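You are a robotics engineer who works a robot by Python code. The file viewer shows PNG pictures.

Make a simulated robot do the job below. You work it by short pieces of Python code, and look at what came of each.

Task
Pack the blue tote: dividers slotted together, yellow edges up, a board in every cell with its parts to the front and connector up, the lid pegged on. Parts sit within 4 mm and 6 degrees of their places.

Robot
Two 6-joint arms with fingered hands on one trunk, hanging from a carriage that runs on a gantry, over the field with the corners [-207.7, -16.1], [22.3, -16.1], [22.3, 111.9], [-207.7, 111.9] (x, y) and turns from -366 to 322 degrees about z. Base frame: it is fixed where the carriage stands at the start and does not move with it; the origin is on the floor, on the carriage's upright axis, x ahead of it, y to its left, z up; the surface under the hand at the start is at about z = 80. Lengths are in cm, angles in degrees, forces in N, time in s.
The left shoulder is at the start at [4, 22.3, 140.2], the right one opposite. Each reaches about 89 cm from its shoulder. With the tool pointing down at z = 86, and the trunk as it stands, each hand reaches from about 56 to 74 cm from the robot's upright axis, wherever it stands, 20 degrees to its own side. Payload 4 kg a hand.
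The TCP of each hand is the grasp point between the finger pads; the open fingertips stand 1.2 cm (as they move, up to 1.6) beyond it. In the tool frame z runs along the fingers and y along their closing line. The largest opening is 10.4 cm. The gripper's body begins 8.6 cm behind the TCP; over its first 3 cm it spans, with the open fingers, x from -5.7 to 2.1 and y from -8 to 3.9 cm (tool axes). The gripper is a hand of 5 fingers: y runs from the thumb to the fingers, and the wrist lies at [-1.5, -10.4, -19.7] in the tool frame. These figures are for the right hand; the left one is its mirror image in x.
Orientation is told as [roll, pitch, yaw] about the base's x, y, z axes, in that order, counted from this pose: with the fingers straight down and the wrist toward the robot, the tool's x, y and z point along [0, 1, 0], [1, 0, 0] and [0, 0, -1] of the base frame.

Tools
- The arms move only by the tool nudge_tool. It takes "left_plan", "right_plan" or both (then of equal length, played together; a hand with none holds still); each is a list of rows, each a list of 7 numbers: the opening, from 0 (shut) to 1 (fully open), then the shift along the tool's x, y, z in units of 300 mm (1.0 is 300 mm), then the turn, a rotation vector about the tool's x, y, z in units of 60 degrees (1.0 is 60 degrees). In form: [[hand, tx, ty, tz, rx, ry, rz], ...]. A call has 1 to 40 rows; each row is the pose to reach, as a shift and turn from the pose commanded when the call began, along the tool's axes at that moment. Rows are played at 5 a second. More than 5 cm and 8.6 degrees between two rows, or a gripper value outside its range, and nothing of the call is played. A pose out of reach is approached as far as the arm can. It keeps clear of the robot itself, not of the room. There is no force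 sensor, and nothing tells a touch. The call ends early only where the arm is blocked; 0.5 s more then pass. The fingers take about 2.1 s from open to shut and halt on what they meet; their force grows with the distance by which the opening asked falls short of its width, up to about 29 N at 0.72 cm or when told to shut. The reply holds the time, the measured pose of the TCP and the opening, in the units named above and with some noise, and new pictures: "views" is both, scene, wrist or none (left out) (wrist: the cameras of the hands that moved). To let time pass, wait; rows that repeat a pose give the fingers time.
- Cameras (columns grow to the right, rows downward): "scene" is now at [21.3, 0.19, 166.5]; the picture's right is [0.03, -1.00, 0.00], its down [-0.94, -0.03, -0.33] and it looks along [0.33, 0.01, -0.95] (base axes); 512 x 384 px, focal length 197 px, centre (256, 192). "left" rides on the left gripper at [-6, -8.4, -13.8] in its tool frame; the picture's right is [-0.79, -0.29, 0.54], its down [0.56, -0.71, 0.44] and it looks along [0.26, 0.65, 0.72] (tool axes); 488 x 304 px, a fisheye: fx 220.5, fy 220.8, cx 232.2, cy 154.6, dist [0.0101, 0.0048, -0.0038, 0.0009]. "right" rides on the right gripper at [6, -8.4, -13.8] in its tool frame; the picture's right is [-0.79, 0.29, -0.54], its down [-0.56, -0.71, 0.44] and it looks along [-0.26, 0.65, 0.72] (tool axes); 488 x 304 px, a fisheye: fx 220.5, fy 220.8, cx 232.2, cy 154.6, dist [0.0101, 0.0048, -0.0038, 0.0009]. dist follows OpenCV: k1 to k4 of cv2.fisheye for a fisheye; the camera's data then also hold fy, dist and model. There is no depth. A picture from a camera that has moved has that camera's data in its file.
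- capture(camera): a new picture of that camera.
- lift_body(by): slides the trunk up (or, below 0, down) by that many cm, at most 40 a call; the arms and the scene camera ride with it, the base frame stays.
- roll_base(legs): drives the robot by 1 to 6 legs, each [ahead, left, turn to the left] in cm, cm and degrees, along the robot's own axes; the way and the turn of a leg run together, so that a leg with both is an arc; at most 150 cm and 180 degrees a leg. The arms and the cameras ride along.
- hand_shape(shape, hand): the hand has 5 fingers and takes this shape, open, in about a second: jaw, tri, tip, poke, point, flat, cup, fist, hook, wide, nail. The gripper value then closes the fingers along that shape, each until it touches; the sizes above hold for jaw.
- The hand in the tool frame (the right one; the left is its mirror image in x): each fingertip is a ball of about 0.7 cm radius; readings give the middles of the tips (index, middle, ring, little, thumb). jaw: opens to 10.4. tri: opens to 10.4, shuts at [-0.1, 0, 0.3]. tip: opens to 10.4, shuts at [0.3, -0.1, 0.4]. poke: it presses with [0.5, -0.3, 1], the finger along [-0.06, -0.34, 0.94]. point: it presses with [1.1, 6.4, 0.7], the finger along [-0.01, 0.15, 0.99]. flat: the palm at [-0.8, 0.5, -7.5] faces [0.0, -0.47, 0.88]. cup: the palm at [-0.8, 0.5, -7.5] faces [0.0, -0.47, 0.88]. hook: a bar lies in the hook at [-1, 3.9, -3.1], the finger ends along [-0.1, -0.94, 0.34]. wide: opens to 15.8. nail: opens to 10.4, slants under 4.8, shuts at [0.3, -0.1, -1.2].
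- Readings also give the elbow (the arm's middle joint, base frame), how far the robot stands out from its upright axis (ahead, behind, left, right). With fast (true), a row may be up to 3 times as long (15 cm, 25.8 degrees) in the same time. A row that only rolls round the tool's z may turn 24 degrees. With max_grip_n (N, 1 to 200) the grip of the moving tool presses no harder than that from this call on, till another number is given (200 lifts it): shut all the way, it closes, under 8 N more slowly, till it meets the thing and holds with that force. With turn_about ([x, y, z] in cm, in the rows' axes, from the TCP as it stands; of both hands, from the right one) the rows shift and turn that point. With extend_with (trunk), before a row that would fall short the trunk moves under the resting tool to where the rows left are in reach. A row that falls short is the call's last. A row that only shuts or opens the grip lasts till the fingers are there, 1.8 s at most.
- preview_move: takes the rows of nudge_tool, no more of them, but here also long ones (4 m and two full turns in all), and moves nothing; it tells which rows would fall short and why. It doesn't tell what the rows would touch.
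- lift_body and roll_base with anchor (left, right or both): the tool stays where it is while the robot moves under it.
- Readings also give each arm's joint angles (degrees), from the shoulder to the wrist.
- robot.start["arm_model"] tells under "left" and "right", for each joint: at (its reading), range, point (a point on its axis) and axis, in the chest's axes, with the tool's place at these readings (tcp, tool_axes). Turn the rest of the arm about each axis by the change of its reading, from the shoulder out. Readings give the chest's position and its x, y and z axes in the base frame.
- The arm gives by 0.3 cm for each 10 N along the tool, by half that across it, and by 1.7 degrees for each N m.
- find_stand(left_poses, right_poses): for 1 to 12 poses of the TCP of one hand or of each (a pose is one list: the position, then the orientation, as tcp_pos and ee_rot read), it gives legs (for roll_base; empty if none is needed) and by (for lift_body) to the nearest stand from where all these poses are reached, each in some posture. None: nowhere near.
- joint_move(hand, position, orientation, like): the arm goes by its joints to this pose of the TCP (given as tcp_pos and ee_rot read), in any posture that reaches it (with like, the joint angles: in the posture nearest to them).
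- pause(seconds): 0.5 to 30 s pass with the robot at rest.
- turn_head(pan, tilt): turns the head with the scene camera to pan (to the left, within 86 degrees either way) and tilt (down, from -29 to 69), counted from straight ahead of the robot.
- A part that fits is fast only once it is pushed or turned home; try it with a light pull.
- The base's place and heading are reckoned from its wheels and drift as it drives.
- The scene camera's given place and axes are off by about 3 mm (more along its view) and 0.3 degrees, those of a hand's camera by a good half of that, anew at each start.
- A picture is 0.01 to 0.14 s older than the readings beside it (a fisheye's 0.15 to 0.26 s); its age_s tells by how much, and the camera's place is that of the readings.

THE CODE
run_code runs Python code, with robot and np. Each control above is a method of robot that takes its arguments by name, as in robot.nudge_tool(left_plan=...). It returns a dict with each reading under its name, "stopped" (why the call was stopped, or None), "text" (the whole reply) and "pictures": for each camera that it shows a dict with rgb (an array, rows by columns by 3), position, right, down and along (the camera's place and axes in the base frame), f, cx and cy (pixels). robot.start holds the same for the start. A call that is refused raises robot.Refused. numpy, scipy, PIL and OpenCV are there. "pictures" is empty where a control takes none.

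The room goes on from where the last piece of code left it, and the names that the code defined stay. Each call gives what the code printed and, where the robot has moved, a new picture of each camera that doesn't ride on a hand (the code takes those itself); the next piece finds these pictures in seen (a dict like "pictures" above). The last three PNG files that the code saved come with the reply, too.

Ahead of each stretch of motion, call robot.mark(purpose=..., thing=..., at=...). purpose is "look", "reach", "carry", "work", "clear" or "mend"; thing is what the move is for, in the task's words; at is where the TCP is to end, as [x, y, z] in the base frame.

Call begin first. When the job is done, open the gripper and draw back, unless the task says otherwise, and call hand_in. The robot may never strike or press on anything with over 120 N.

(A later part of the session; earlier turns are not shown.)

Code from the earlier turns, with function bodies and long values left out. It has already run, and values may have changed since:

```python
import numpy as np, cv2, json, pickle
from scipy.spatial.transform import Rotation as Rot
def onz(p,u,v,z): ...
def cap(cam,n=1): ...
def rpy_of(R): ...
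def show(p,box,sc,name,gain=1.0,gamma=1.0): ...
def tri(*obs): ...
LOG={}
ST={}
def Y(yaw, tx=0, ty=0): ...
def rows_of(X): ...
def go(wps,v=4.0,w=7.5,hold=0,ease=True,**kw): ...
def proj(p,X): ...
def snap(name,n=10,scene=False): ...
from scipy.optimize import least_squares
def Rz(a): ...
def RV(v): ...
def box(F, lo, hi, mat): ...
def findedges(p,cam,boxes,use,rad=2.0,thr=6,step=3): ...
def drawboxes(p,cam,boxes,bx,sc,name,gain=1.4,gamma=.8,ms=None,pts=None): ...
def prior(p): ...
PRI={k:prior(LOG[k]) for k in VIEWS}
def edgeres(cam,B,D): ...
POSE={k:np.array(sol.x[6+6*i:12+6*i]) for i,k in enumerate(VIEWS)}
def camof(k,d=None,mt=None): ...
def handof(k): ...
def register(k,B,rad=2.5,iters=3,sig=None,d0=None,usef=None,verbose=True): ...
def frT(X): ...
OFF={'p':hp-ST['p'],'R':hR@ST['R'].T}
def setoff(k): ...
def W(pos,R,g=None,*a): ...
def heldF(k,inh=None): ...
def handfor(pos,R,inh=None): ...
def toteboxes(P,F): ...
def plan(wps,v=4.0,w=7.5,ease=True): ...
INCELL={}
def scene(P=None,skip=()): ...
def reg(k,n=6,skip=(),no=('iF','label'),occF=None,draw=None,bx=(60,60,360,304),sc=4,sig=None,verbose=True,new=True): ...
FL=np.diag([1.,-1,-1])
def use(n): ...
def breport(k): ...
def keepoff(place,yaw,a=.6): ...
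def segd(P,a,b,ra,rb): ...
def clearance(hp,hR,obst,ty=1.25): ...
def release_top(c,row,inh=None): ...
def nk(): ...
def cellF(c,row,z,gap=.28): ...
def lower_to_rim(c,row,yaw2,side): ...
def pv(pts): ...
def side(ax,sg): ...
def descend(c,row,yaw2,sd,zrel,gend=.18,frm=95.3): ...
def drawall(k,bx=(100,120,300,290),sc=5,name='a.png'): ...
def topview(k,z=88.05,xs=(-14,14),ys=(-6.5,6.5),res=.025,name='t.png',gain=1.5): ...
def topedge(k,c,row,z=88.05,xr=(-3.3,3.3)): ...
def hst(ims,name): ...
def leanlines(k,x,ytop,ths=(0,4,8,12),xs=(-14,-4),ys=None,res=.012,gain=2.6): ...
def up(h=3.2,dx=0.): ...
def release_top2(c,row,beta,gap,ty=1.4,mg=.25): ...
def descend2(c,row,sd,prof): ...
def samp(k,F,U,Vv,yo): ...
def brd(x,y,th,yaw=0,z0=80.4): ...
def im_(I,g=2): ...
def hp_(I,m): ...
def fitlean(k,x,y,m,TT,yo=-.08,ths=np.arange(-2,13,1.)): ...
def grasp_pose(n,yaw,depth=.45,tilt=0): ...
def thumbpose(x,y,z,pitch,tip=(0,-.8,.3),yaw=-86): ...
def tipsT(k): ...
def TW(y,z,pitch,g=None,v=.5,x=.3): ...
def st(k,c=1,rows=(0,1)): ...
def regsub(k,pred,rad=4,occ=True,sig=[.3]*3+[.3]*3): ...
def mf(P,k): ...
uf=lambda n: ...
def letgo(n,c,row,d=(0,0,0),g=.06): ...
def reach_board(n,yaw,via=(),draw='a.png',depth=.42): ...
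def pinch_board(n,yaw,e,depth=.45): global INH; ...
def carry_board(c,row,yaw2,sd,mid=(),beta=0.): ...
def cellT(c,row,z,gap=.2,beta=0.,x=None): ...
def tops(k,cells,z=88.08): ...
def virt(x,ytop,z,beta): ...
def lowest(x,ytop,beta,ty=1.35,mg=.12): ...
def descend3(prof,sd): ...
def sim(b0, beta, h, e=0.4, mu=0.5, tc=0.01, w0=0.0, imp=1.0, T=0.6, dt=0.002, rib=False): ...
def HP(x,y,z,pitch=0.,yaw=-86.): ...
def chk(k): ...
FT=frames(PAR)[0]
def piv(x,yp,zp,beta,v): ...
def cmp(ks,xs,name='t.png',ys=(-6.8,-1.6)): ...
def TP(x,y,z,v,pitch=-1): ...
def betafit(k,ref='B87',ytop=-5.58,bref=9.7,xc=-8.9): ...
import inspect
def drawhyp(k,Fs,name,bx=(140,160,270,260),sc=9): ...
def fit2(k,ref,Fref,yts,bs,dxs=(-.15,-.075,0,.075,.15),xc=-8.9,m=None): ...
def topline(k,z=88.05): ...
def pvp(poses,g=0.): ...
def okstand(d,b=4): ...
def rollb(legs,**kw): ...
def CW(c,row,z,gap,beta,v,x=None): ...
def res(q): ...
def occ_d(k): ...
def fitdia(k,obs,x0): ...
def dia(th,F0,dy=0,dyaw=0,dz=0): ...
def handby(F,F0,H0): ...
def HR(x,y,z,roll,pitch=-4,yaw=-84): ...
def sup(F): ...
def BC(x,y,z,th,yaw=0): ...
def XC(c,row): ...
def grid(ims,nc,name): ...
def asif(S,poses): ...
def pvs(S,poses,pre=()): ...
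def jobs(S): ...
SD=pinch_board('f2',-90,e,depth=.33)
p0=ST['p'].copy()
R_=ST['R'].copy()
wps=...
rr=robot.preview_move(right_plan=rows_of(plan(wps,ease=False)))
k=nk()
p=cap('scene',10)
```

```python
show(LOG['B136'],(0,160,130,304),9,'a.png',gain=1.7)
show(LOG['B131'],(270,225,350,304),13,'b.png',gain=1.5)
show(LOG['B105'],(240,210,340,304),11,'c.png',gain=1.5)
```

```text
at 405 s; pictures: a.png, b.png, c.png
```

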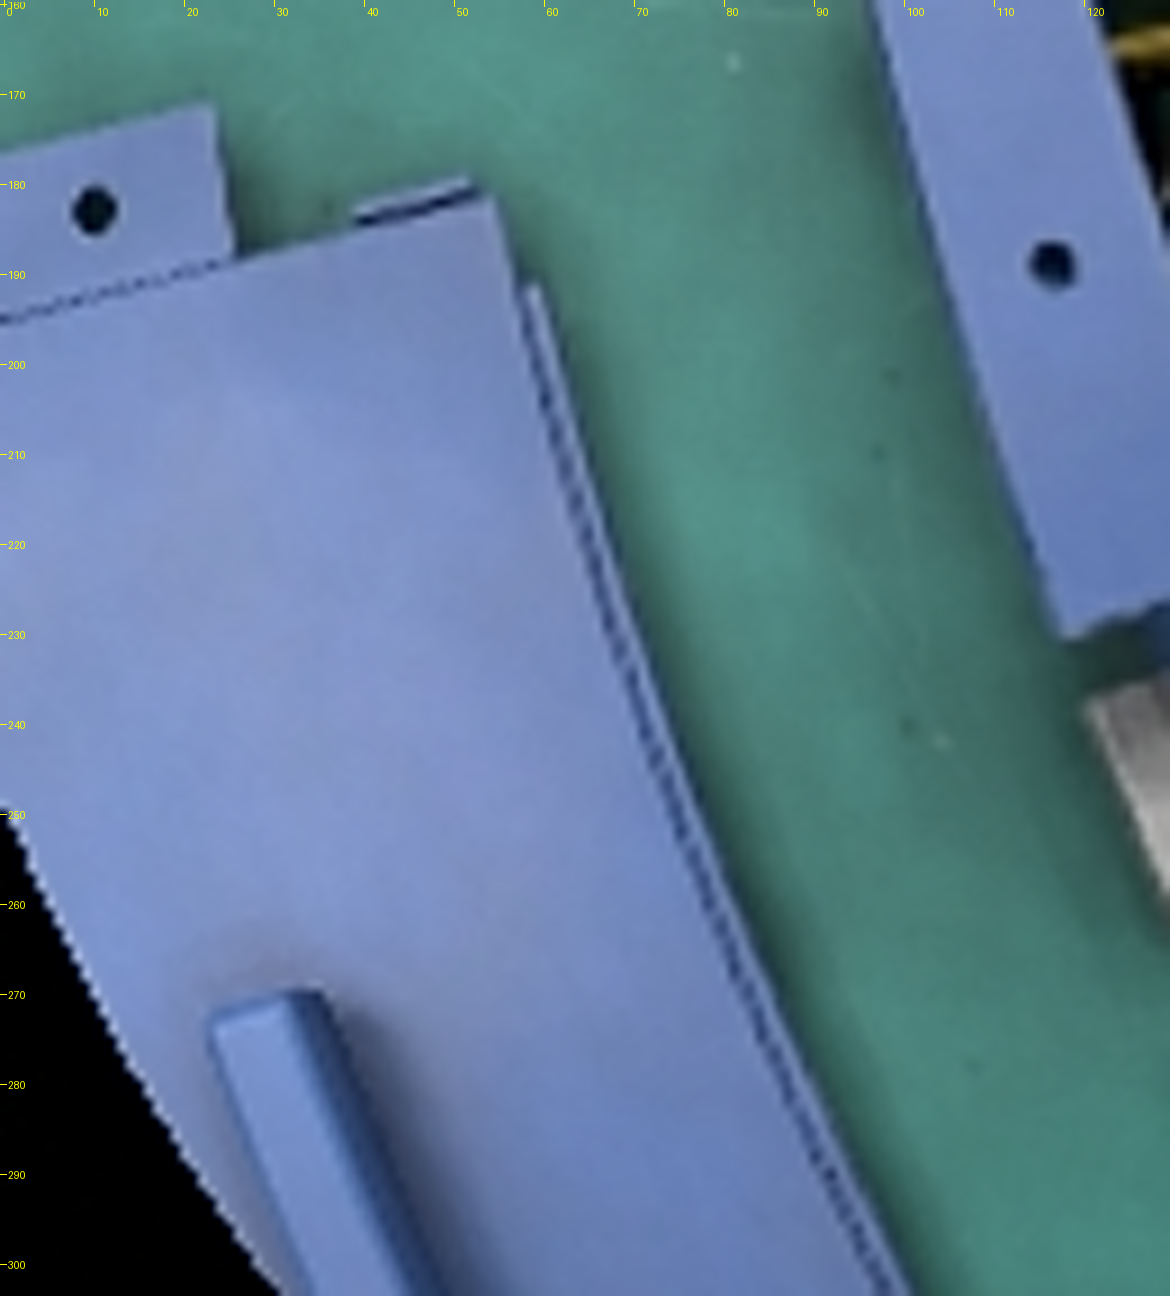

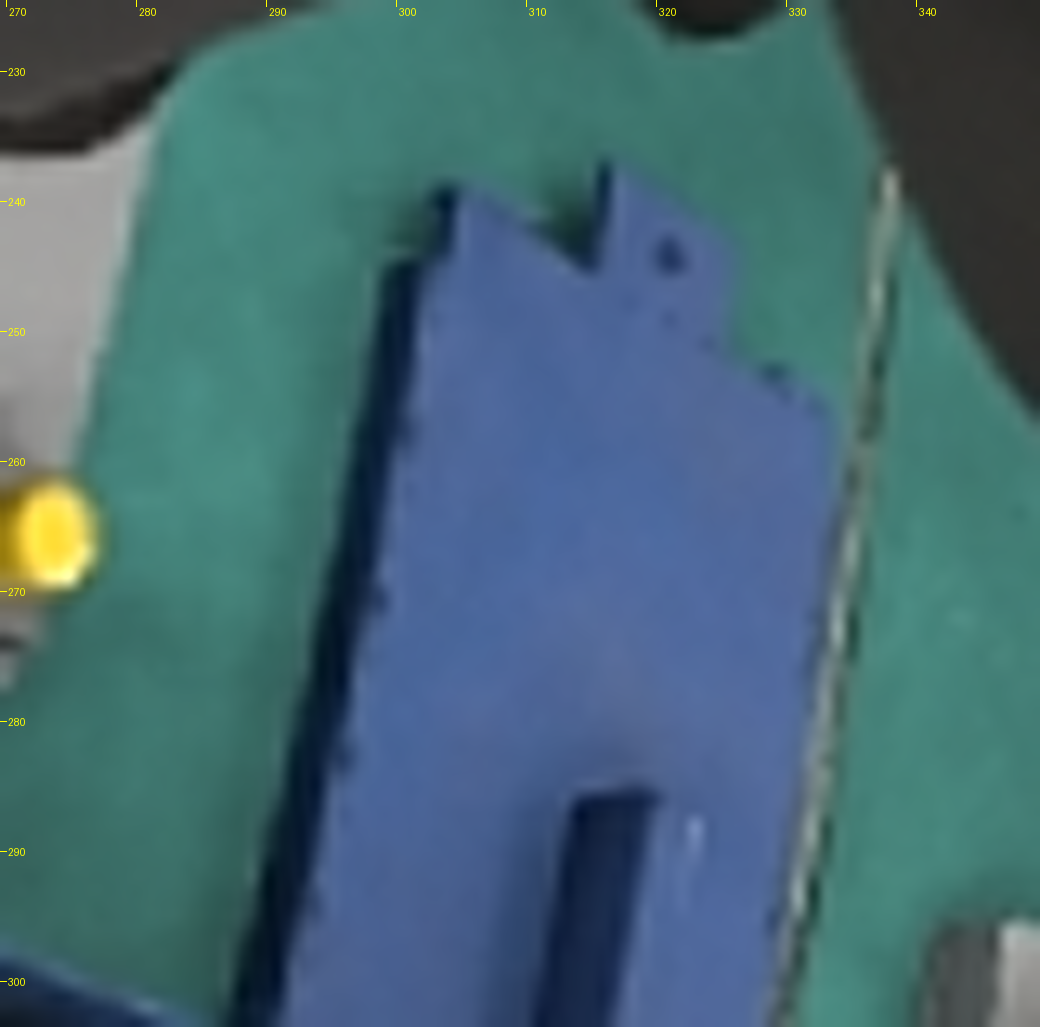

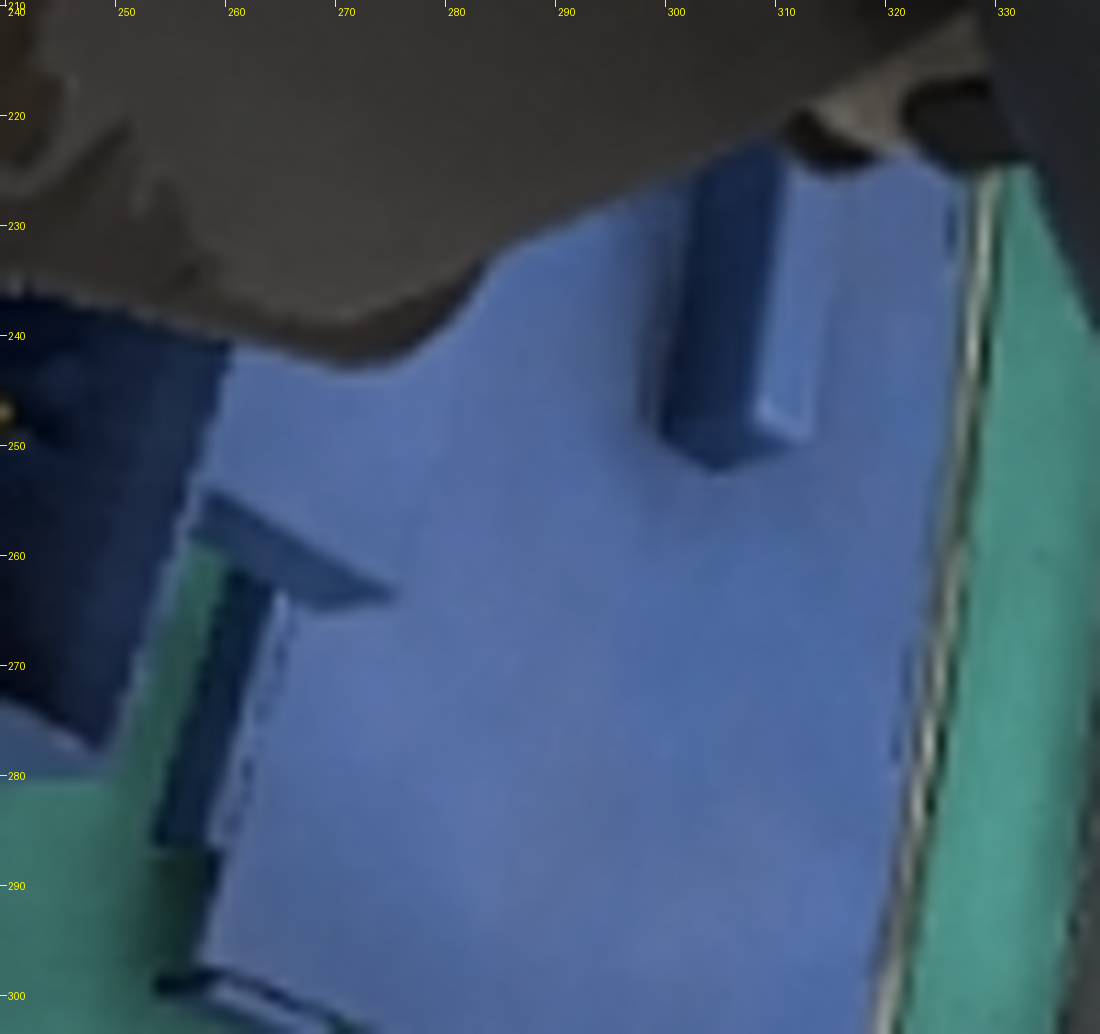

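```python
C=lambda q:camof(q)
print('plate corner',tri((C('B136'),54.2,181.3),(C('B105'),257.7,297.3)))
print('skirt top',tri((C('B136'),59.3,191),(C('B105'),258.3,286.3)))
print('handle top +x',tri((C('B136'),31.7,269.7),(C('B105'),308.3,247.7)))
print('handle top -x',tri((C('B136'),22.7,272.5),(C('B105'),313,249.7)))
print('handle base +x',tri((C('B136'),35.2,269.7),(C('B105'),299.5,249.3)))
for z in (80.2,): print('skirt bottom',onz(C('B105'),253.3,286.3,z),onz(C('B105'),253.3,299.3,z))
def blob(q,X,rad=4,dark=True):
    u=proj(C(q),X)[0]; x0,y0=int(round(u[0])),int(round(u[1])); a=LOG[q]['fl'][y0-rad:y0+rad+1,x0-rad:x0+rad+1].sum(2)
    w=np.clip(np.median(a)*.85-a,0,None); 
    if w.sum()<1: return None
    yy,xx=np.mgrid[-rad:rad+1,-rad:rad+1]; return x0+(w*xx).sum()/w.sum(),y0+(w*yy).sum()/w.sum()
h1=onz(C('B136'),10,182.8,81.3); h2=onz(C('B131'),321,244,81.3); print(h1,h2)
for h,qs in((h1,['B136','B39','B40','B104']),(h2,['B131','B51','B52'])):
    O=[(C(q),*blob(q,h)) for q in qs if blob(q,h)]; print([np.round(o[1:],1) for o in O],tri(*O))
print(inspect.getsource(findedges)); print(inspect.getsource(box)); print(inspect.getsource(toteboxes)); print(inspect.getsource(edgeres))
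```

```text
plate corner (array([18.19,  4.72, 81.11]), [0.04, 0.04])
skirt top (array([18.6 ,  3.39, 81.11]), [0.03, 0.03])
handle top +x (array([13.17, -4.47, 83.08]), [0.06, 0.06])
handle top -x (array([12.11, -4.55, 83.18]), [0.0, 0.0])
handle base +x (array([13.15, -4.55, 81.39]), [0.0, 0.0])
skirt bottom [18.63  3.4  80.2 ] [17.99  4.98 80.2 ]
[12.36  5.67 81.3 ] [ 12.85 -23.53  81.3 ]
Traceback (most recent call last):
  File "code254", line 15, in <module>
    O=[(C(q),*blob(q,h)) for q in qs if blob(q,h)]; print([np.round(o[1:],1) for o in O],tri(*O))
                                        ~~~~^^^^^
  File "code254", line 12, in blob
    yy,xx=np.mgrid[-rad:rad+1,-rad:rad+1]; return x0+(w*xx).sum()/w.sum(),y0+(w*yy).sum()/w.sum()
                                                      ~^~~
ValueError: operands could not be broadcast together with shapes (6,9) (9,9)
at 405 s; pictures: none, as the robot has not moved
```

```python
LP=dict(x=12.6,y=-8.9,yaw=91,zt=81.2,L=13.55,Wd=5.98,hx=14.6,tw=2.,tl=15.7,hl=4.4,hw=.53,hh=1.9,so=6.3,sl=12.2)
def lidF(P): return np.array([P['x'],P['y'],P['zt']]),Rz(P['yaw'])
def lpts(P):
    return dict(hp=[P['hx'],0,0],hm=[-P['hx'],0,0],cp=[P['L'],-P['Wd'],0],cm=[-P['L'],-P['Wd'],0],cm2=[-P['L'],P['Wd'],0],tp=[P['tl'],-P['tw'],0],tm=[-P['tl'],-P['tw'],0],rp=[P['L'],-P['tw'],0],rm=[-P['L'],-P['tw'],0],
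      a=[P['hl'],-P['hw'],P['hh']],b=[P['hl'],P['hw'],P['hh']],c=[P['hl'],-P['hw'],0],d=[P['hl'],P['hw'],0],e=[-P['hl'],-P['hw'],P['hh']],f=[-P['hl'],-P['hw'],0],s=[P['sl'],-P['so'],0],sm=[-P['sl'],-P['so'],0])
LO=[('B136','hp',10,182.8),('B136','tp',23,170.7),('B136','rp',25.8,188.2),('B136','cp',54.2,181.3),('B136','s',59.3,191),('B136','a',31.7,269.7),('B136','b',22.7,272.5),('B136','c',35.2,269.7),
('B105','cp',257.7,297.3),('B105','s',258.3,286.3),('B105','a',308.3,247.7),('B105','b',313,249.7),('B105','c',299.5,249.3),('B105','d',305,252.5),
('B131','hm',321,244),('B131','cm',304.7,238.7),('B131','tm',316.7,237),('B131','rm',315.3,245.5),('B131','e',320.3,285.8),('B131','f',313.5,286),('B131','cm2',333,255.5),('B131','sm',301.7,244.3)]
F_=lidF(LP)
for q,n in(('B39','hp'),('B40','hp'),('B51','hm'),('B52','hm')):
    b=blob(q,F_[0]+F_[1]@lpts(LP)[n]); print(q,b); LO.append((q,n,*b))
keys=list(LP)
def res(v):
    P=dict(zip(keys,v)); F=lidF(P); T=lpts(P)
    return np.r_[np.concatenate([proj(camof(q),F[0]+F[1]@T[n])[0]-(u,w) for q,n,u,w in LO]),(P['hx']-14.6)/.05]
s=least_squares(res,list(LP.values()),loss='soft_l1',f_scale=.7); LP=dict(zip(keys,s.x)); print({a:round(b,2) for a,b in LP.items()}); print(s.fun.round(1))
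def lidboxes(F,P=None):
    P=P or LP; B={}; t=.35; h=LP['zt']-80.2
    B['lp']=box(F,[-P['L'],-P['Wd'],-t],[P['L'],P['Wd'],0],'blue'); B['lh']=box(F,[-P['hl'],-P['hw'],0],[P['hl'],P['hw'],P['hh']],'blue')
    for n,s in(('p',1),('m',-1)):
        B['lt'+n]=box(F,[min(s*P['L'],s*P['tl']),-P['tw'],-t],[max(s*P['L'],s*P['tl']),P['tw'],0],'blue')
        B['ls'+n]=box(F,[-P['sl'],min(s*P['so'],s*(P['so']-.2)),-h],[P['sl'],max(s*P['so'],s*(P['so']-.2)),0],'blue')
        B['lo'+n]=box(F,[s*P['hx']-.25,-.25,0],[s*P['hx']+.25,.25,.002],'dark')
    return B
drawboxes(LOG['B136'],camof('B136'),lidboxes(lidF(LP)),(0,160,130,304),7,'a.png',gain=1.5)
drawboxes(LOG['B105'],camof('B105'),lidboxes(lidF(LP)),(240,210,340,304),9,'b.png',gain=1.5)
```

```text
B39 (np.float64(38.46846892886345), np.float64(62.40607113654947))
B40 (np.float64(38.46690381667387), np.float64(62.40619472505011))
B51 (np.float64(327.44207436399216), np.float64(240.1187866927593))
B52 (np.float64(327.4894882222052), np.float64(240.1557200951431))
{'x': np.float64(12.69), 'y': np.float64(-8.88), 'yaw': np.float64(91.24), 'zt': np.float64(81.29), 'L': np.float64(13.46), 'Wd': np.float64(5.84), 'hx': np.float64(14.61), 'tw': np.float64(1.97), 'tl': np.float64(15.63), 'hl': np.float64(4.33), 'hw': np.float64(0.54), 'hh': np.float64(1.82), 'so': np.float64(6.24), 'sl': np.float64(12.11)}
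[ 0.1 -0.5 -0.   0.  -0.3 -0.3 -0.1 -0.7  0.2 -0.5 -0.6  0.4 -0.2  0.1  0.1 -0.1  0.5 -0.5  0.5 -0.6  0.1 -0.6 -0.2  0.2 -0.5  0.2 -1.6 -0.3 -0.5 -0.1 -0.1
  0.3 -0.5 -0.1 -0.2 -0.1 -0.8 -0.5 -0.9 -0.3  0.2  0.8  0.8 -0.3 -0.6 -0.  -0.3  0.2  0.3  0.5  0.2  0.5  0.2]
at 405 s; pictures: a.png, b.png
```

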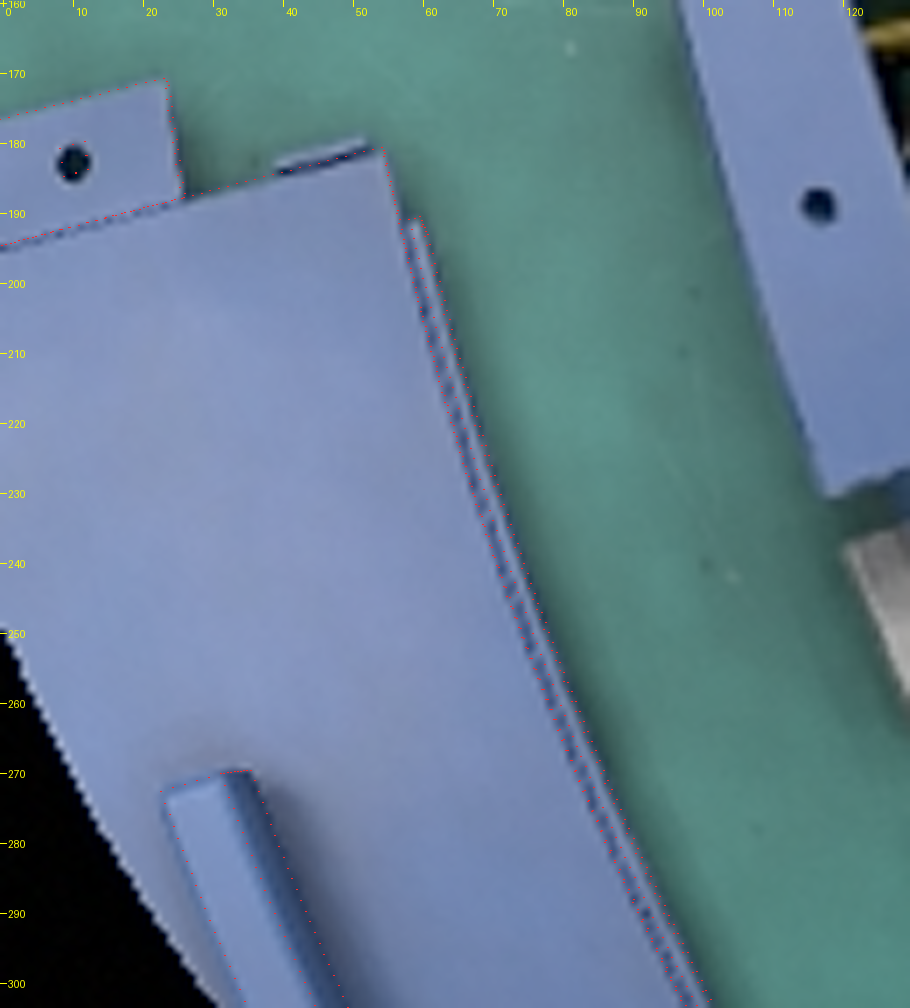

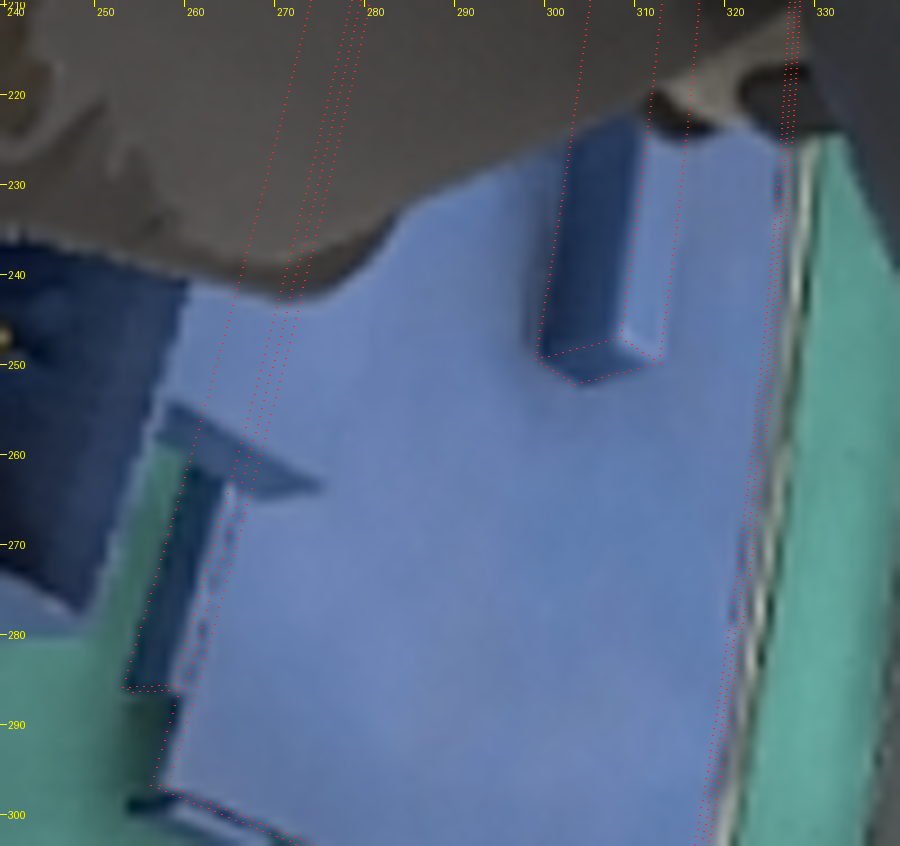

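```python
OFF['p']=np.array([0,-.25,-.08]); OFF['R']=RV([-.3,-.3,.15])
gp=np.array([LP['x'],LP['y']+.1,82.65]); gR=Y(2.2)
robot.mark(purpose='reach',thing='lid',at=list(map(float,gp)))
wps=[W([19,-7.5,92.5],Y(14),.25),W(gp+[.6,0,4],Y(3),None,2.8),W(gp+[0,0,1.8],gR,None,1.6),W(gp,gR,None,1.)]
rr=robot.preview_move(right_plan=rows_of(plan(wps))); print(rr['text'][:100]); assert rr['text'].startswith('every')
r=go(wps,hold=2)
k=nk(); reg(k,verbose=True)
B=lidboxes(lidF(LP)); B.update({a:b for a,b in scene().items() if a[0]=='t' or a=='rack'})
drawboxes(LOG[k],camof(k),B,(0,0,488,304),3,'a.png',gain=1.4)
```

```text
every row is in reach
right fingertips at the last pose, as now bent (base frame): [[15.0, -7.8, 82.
t 407.5 rows 13 stopped None | at [12.63 -8.61 82.41] [ 0.13 -0.15  2.07] err [-0.06 -0.09 -0.32] [-0.17 -0.45  0.02] gap 2.71 chest 150.1
B137 n 112 med 0.25 hand [12.65 -8.76 82.52] [-0.05 -0.08  2.19] | minus cmd [-0.04 -0.23 -0.21] [-0.35 -0.38  0.14]
at 408 s; pictures: scene, a.png
```

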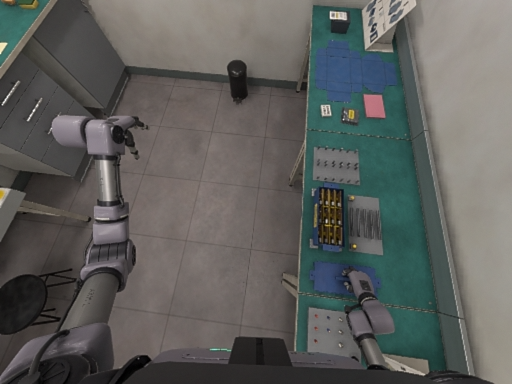

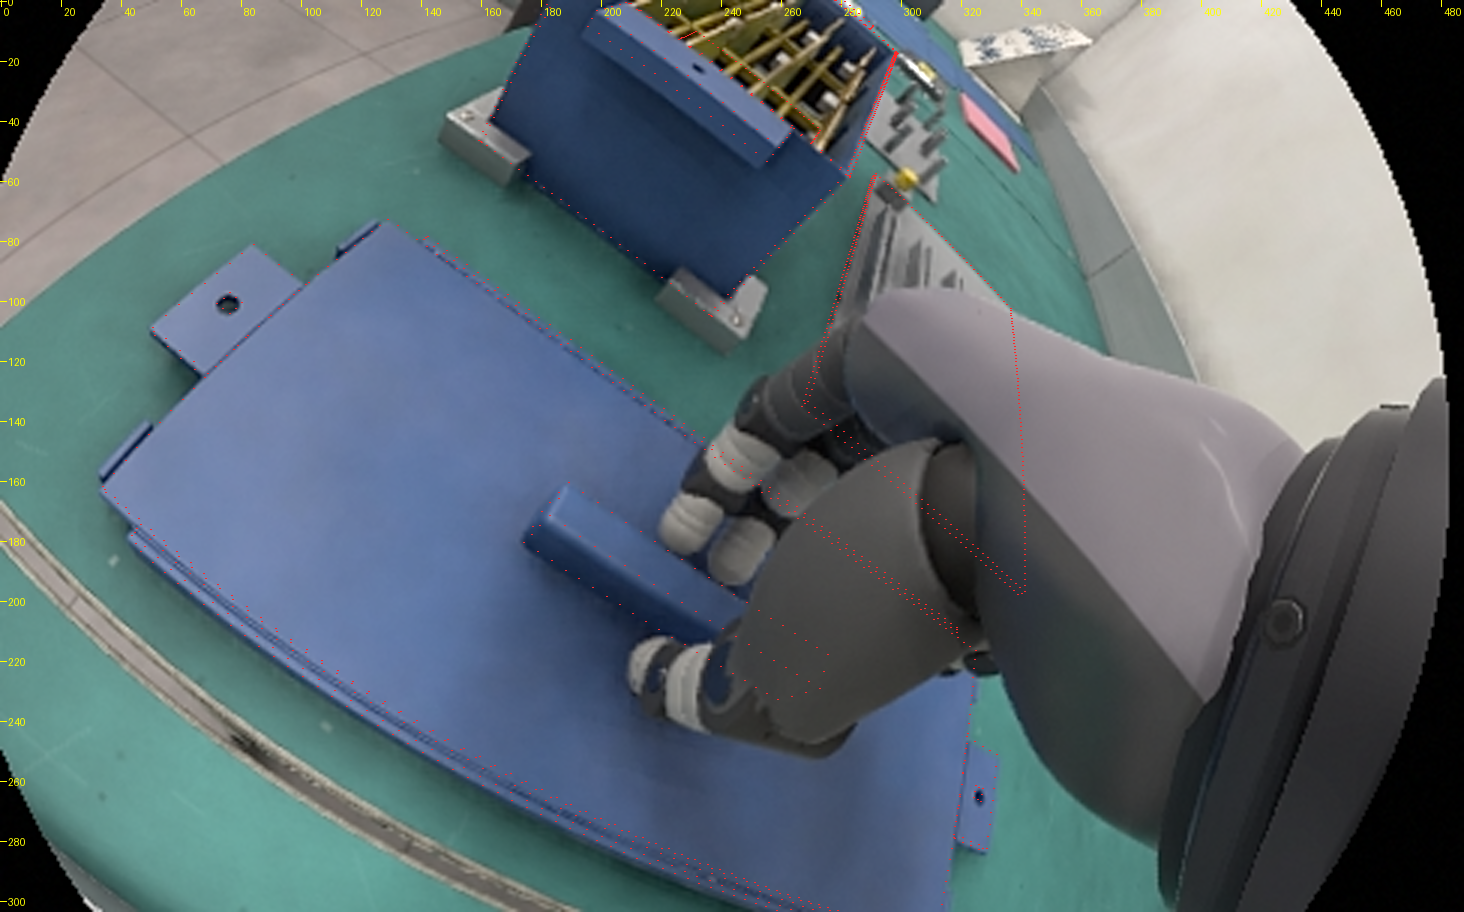

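```python
KL0=k
r=go([(ST['p']+[0,0,.05],ST['R'],0.0)],hold=2,max_grip_n=24)
k=nk(); reg(k,verbose=True); KL1=k; print(LOG[k]['tips'][[0,1,4]])
B=lidboxes(lidF(LP)); drawboxes(LOG[k],camof(k),B,(20,60,350,304),4,'a.png',gain=1.4)
show(LOG[KL0],(20,60,150,200),9,'b.png',gain=1.5)
show(LOG[KL0],(290,215,350,304),12,'c.png',gain=1.5)
```

```text
t 409.2 rows 3 stopped None | at [12.59 -8.6  82.4 ] [ 0.12 -0.16  2.11] err [-0.1  -0.07 -0.38] [-0.17 -0.45  0.06] gap 0.83 chest 150.1
B138 n 104 med 0.24 hand [12.63 -8.75 82.45] [-0.03 -0.07  2.19] | minus cmd [-0.06 -0.22 -0.33] [-0.32 -0.37  0.14]
[[ 0.63  0.93  0.39]
 [-1.01  0.92  0.38]
 [-0.02 -1.32  0.21]]
at 409 s; pictures: scene, a.png, b.png, c.png
```

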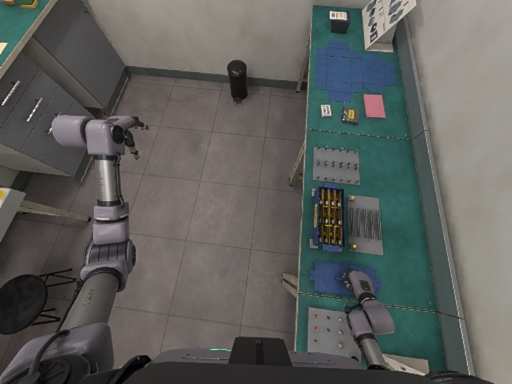

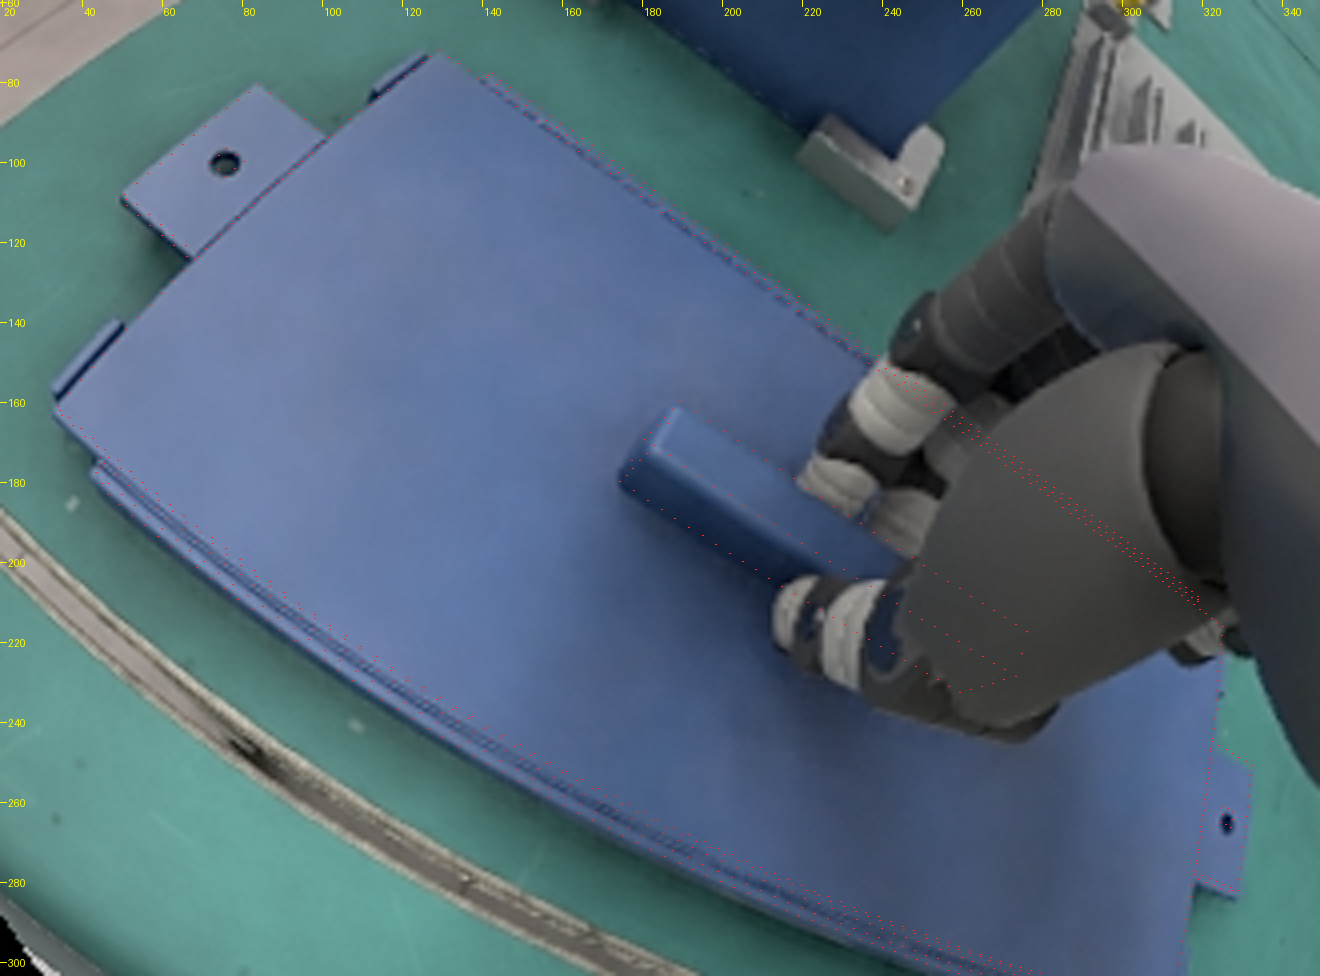

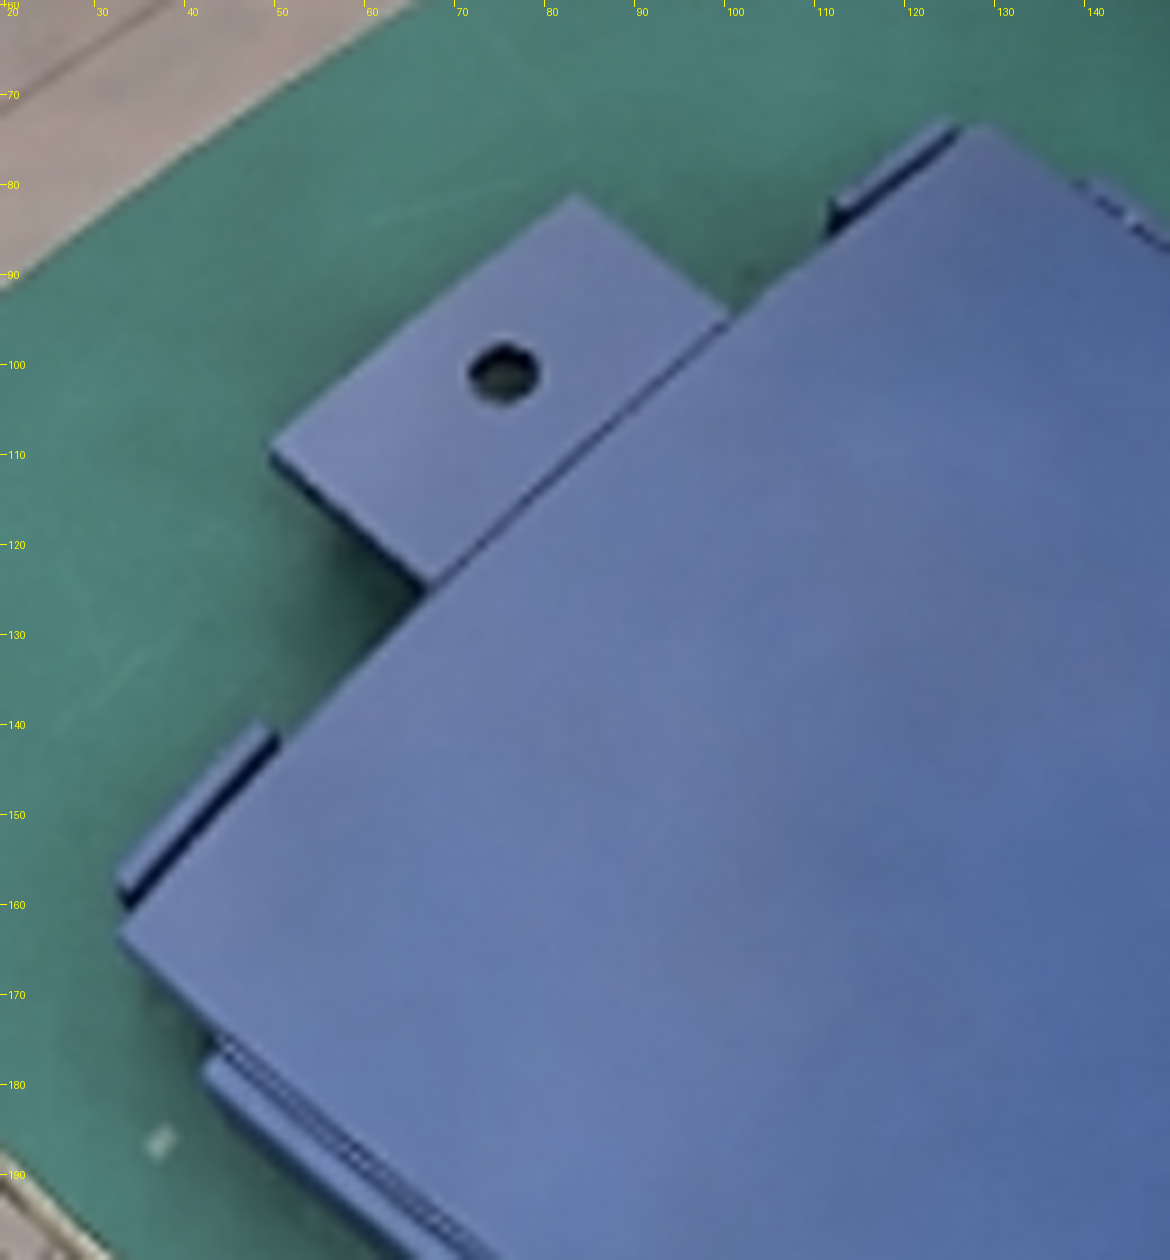

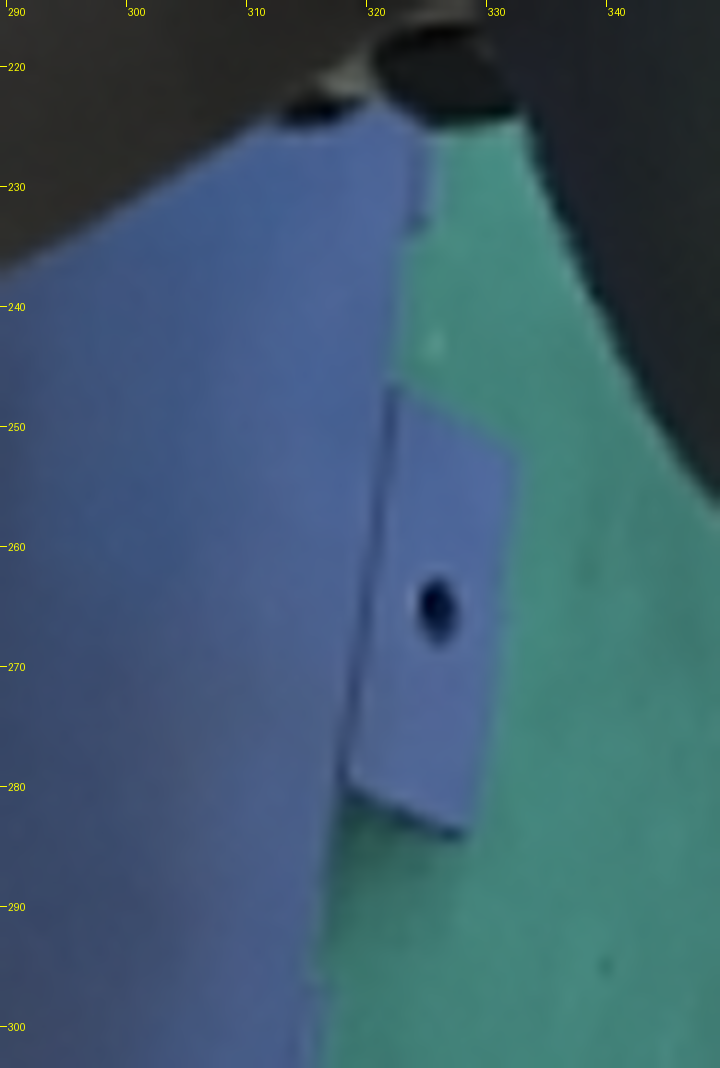

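```python
LP['tz']=.08; LP['ex']=13.83; LP['e0']=3.9; LP['e1']=5.6; LP['sz']=-.05
def lpts(P):
    tz=P['tz']; sz=P['sz']
    return dict(hp=[P['hx'],0,tz],hm=[-P['hx'],0,tz],cp=[P['L'],-P['Wd'],0],cp2=[P['L'],P['Wd'],0],cm=[-P['L'],-P['Wd'],0],cm2=[-P['L'],P['Wd'],0],tp=[P['tl'],-P['tw'],tz],tp2=[P['tl'],P['tw'],tz],tm=[-P['tl'],-P['tw'],tz],tm2=[-P['tl'],P['tw'],tz],
      rp=[P['L'],-P['tw'],tz],rp2=[P['L'],P['tw'],tz],rm=[-P['L'],-P['tw'],tz],rm2=[-P['L'],P['tw'],tz],
      a=[P['hl'],-P['hw'],P['hh']],b=[P['hl'],P['hw'],P['hh']],c=[P['hl'],-P['hw'],0],d=[P['hl'],P['hw'],0],e=[-P['hl'],-P['hw'],P['hh']],f=[-P['hl'],-P['hw'],0],s=[P['sl'],-P['so'],sz],s2=[P['sl'],P['so'],sz],sm=[-P['sl'],-P['so'],sz],
      k1=[P['ex'],P['e1'],sz],k0=[P['ex'],P['e0'],sz],j1=[P['ex'],-P['e1'],sz],j0=[P['ex'],-P['e0'],sz])
NEW=[('hp',75.5,101),('hm',326,265.3),('cp',129,72.7),('cp2',32.3,163.3),('tp',83.5,80.7),('tp2',49.5,109),('rp',100.7,94.3),('rp2',67,124.5),('tm',332.8,252.3),('tm2',328.5,283.3),('rm',322.7,246.3),('rm2',318.5,279.7),('s',141.7,78.7),('s2',41.7,178.3),('k1',32.2,157.3),('k0',48.3,139.3),('j1',124.7,72.2),('j0',112.2,81.7),('a',188,161.7),('b',181,172),('d',174,179.7)]
LO2=LO+[(KL0,*n) for n in NEW]+[('B136','j1',51.3,179),('B136','j0',38.8,182.3)]
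keys=list(LP); ks=sorted({o[0] for o in LO2})
def res(v):
    P=dict(zip(keys,v)); F=lidF(P); T=lpts(P); D=v[len(keys):].reshape(-1,6); cams={q:camof(q,POSE[q]+d) for q,d in zip(ks,D)}
    return np.r_[np.concatenate([(proj(cams[q],F[0]+F[1]@T[n])[0]-(u,w))/.5 for q,n,u,w in LO2]),(P['hx']-14.6)/.02,(P['tz']-.08)/.05,(P['sz']+.05)/.05,(D/([.06]*3+[.15]*3)).ravel()]
s=least_squares(res,np.r_[list(LP.values()),np.zeros(6*len(ks))],loss='soft_l1',f_scale=1.5); LP=dict(zip(keys,map(float,s.x))); print({a:round(b,2) for a,b in LP.items()}); print((s.fun[2*len(LO):2*len(LO2)]/2).round(1))
dK=s.x[len(keys):].reshape(-1,6)[ks.index(KL0)]; print(dK)
# lid pose relative to the camera-defined hand frame
POSE[KL0]=POSE[KL0]+dK; hp,hR=handof(KL0); F=lidF(LP); LIN0=(hR.T@(F[0]-hp),hR.T@F[1]); print(LIN0[0],Rot.from_matrix(FL.T@LIN0[1]).as_euler('xyz',degrees=True))
def track(k0,k1,uv,h=5,R_=4):
    a=LOG[k0]['fl'].astype(np.float32); b=LOG[k1]['fl'].astype(np.float32)
    T=cv2.getRectSubPix(a,(2*h+1,2*h+1),tuple(map(float,uv))); S=cv2.getRectSubPix(b,(2*(h+R_)+1,)*2,tuple(map(float,uv)))
    up_=lambda I:cv2.resize(I,None,fx=8,fy=8,interpolation=cv2.INTER_CUBIC)
    m=cv2.matchTemplate(up_(S),up_(T),cv2.TM_CCOEFF_NORMED); _,sc,_,l=cv2.minMaxLoc(m); return np.array(uv)+np.array(l)/8-R_,sc
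for n,u,w in NEW: 
    q,sc=track(KL0,KL1,(u,w)); print(n,q-(u,w),round(sc,2),end=' | ')
```

```text
{'x': 12.65, 'y': -8.88, 'yaw': 91.22, 'zt': 81.27, 'L': 13.52, 'Wd': 5.91, 'hx': 14.61, 'tw': 2.0, 'tl': 15.68, 'hl': 4.38, 'hw': 0.52, 'hh': 1.76, 'so': 6.27, 'sl': 12.18, 'tz': 0.04, 'ex': 13.82, 'e0': 3.84, 'e1': 5.62, 'sz': -0.04}
[ 0.1 -0.1  0.  -0.3 -0.2 -0.3 -0.2 -0.6  0.1  0.2 -0.1 -0.2  0.3 -0.1  0.6 -0.  -0.2 -0.2  0.4  0.5 -0.  -0.3 -0.3 -0.5 -0.4 -0.2  0.3  0.4 -0.1 -0.1  0.1
  0.2 -0.3  0.2 -0.   0.1 -0.2 -0.1  0.6  0.2 -0.6  1.1  0.5 -0.  -0.1 -0. ]
[ 0.06  0.01 -0.03  0.02  0.02  0.1 ]
[-0.13 -0.06  1.22] [ 0.07 -0.03 -1.08]
hp [ 0.25 -0.62] 0.99 | hm [0.25 0.12] 0.98 | cp [ 0.5  -0.62] 0.99 | cp2 [ 0.12 -0.75] 0.99 | tp [ 0.25 -0.62] 1.0 | tp2 [ 0.12 -0.75] 0.99 | rp [ 0.38 -0.62] 0.99 | rp2 [ 0.25 -0.75] 0.99 | tm [0. 0.] 1.0 | tm2 [0.38 0.12] 1.0 | rm [0.5 0. ] 0.93 | rm2 [0.25 0.12] 0.97 | s [ 0.88 -0.12] 0.96 | s2 [ 0.   -0.62] 0.99 | k1 [ 0.12 -0.75] 0.99 | k0 [ 0.  -0.5] 0.99 | j1 [ 0.5  -0.62] 0.98 | j0 [ 0.25 -0.5 ] 0.98 | a [ 0.25 -0.25] 0.97 | b [ 0.25 -0.38] 1.0 | d [ 0.25 -0.25] 0.99 |
at 409 s; pictures: none, as the robot has not moved
```

```python
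LIN=LIN0
def lidT(z,x=0,y=0,yaw=0): return frT([x,y,z]),FT[1]@Rz(yaw)
OFF['p']=np.array([.05,-.28,-.05]); OFF['R']=RV([-.2,-.3,.05])
tp,tR=handfor(*lidT(90.6),inh=LIN); print(tp,rpy_of(tR))
robot.mark(purpose='carry',thing='lid',at=list(map(float,tp-[0,0,1.6])))
p0=ST['p'].copy(); R_=ST['R'].copy()
wps=[(p0+[0,0,2.5],R_,None,1.3),(p0+[.3,0,9.3],R_,None,3),(np.array([20.,-7,94.3]),Y(-20),None,3.5),W(tp+[-5,-1,2.3],Rz(14)@tR,None,3.5),W(tp+[0,0,1.],tR,None,2),W(tp,tR,None,.8)]
rr=robot.preview_move(right_plan=rows_of(plan(wps,w=6.5))); print(rr['text'][:100]); assert rr['text'].startswith('every')
r=go(wps,w=6.5,hold=2); assert not r['stopped']
def lreg(k,draw=None,n=8):
    p=snap(k,n=n); PRI[k]=prior(p); POSE[k]=np.zeros(6); B={a:b for a,b in scene().items() if a[0] in 'ti' or a in('rack','brack','label','floor')}
    B.update({a:(b[0],b[1],b[2]+[.15,.15,0],b[3]) for a,b in lidboxes(heldF(k,LIN)).items()})
    register(k,B,usef=lambda n: False if n[0] in 'li' and n!='label' else use(n),rad=3,sig=[.15]*3+[.2]*3); setoff(k); return B
k=nk(); B=lreg(k); B.update(lidboxes(heldF(k,LIN))); print(LOG[k]['tips'][[0,1,4]])
drawboxes(LOG[k],camof(k),B,(0,30,380,304),4,'a.png',gain=1.4)
for n,u,w in NEW: 
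    q,sc=track(KL0,k,(u,w),R_=8); print(n,q-(u,w),round(sc,2),end=' | ')
```

```text
[39.14 -0.21 91.82] [ -0.03  -0.06 -88.95]
every row is in reach
right fingertips at the last pose, as now bent (base frame): [[39.7, -1.0, 91.
t 414.0 rows 23 stopped None | at [39.12  0.   91.78] [  0.07  -0.07 -89.2 ] err [ 0.03 -0.07 -0.09] [-0.2 -0.4 -0.2] gap 0.76 chest 150.1
B139 n 99 med 0.12 hand [39.17 -0.03 91.78] [ -0.02  -0.05 -89.14] | minus cmd [ 0.08 -0.11 -0.09] [-0.18 -0.31 -0.14]
[[ 0.63  0.93  0.39]
 [-1.01  0.92  0.38]
 [-0.02 -1.32  0.21]]
hp [ 2.25 -2.62] 0.75 | hm [-0.38  1.88] 0.88 | cp [ 1.88 -0.12] 0.85 | cp2 [ 0.62 -3.62] 0.81 | tp [ 8.   -5.25] 0.24 | tp2 [-8.  8.] 0.36 | rp [ 1.75 -1.25] 0.89 | rp2 [ 1.62 -3.  ] 0.96 | tm [-1.5   1.75] 0.61 | tm2 [0.38 0.62] 0.54 | rm [-0.62  2.12] 0.78 | rm2 [-5.38 -7.25] 0.53 | s [-8.   -5.25] 0.81 | s2 [ 0.38 -3.38] 0.69 | k1 [ 1.5 -4.5] 0.68 | k0 [ 1.25 -3.62] 0.83 | j1 [1.62 0.  ] 0.7 | j0 [ 2.   -0.62] 0.84 | a [ 1.25 -0.12] 0.74 | b [0.62 0.12] 0.88 | d [ 0.   -1.12] 0.98 |
at 414 s; pictures: scene, a.png
```

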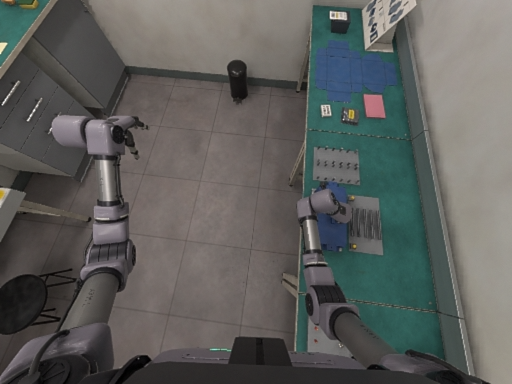

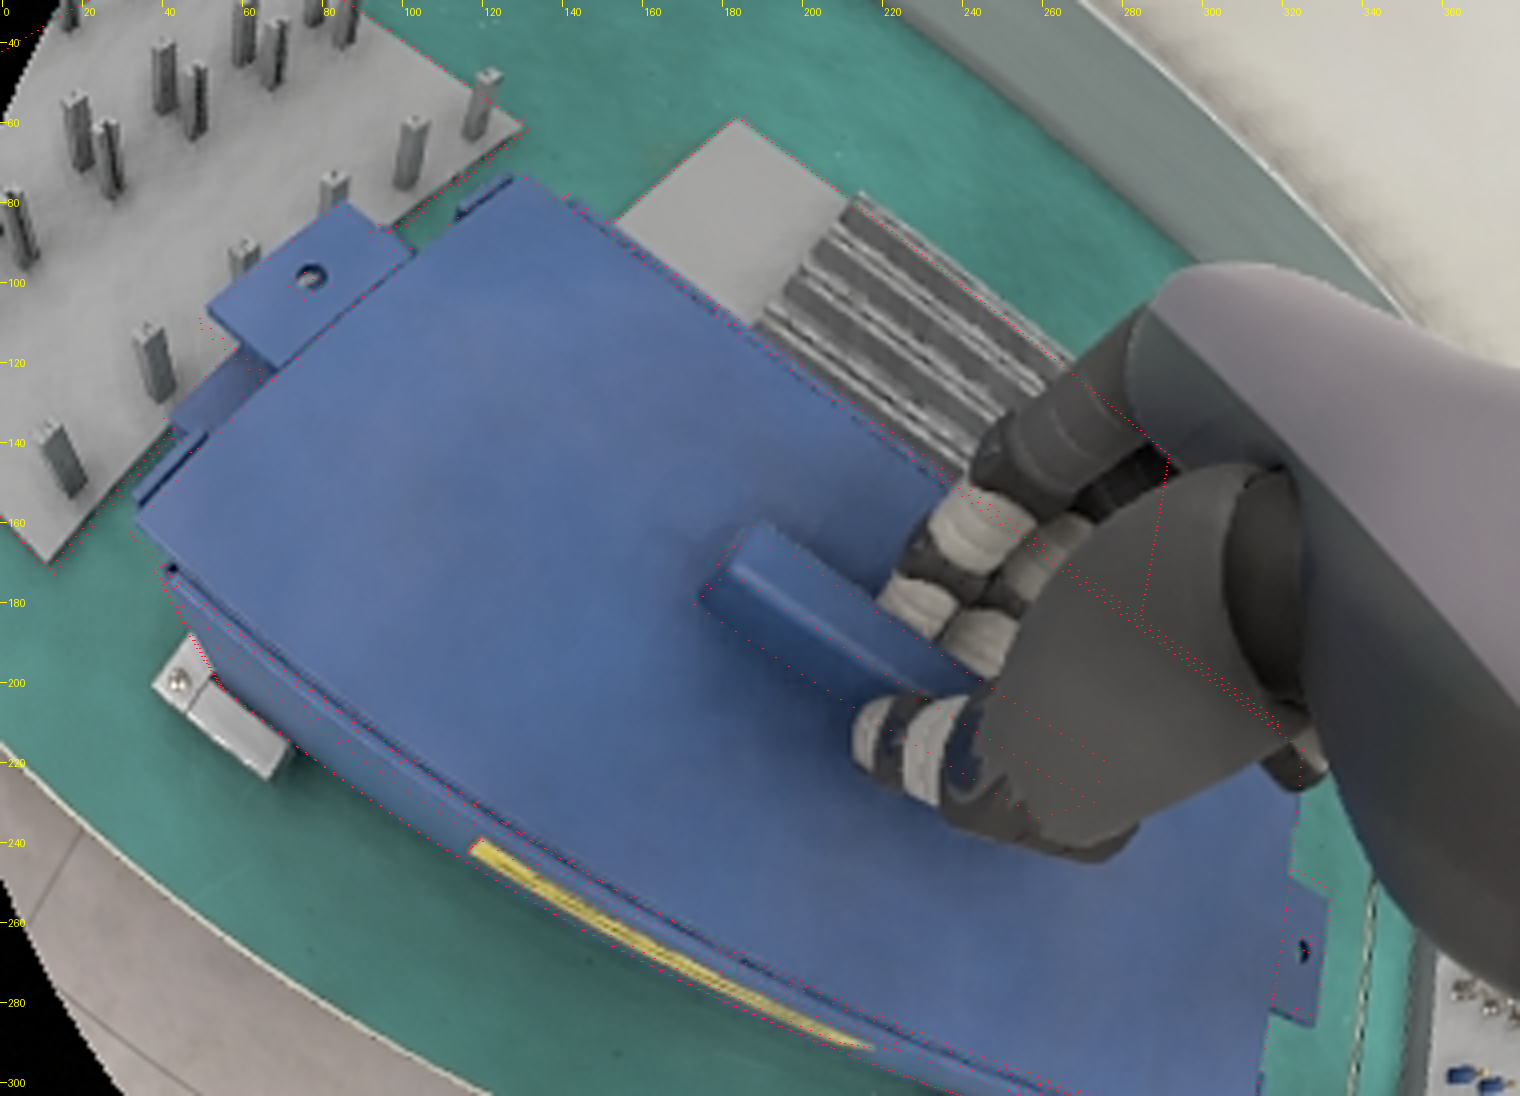

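```python
show(LOG[k],(20,60,150,200),9,'b.png',gain=1.5)
show(LOG[k],(290,215,350,304),12,'c.png',gain=1.5)
show(LOG[k],(20,150,160,270),9,'a.png',gain=1.7)
```

```text
at 414 s; pictures: b.png, c.png, a.png
```

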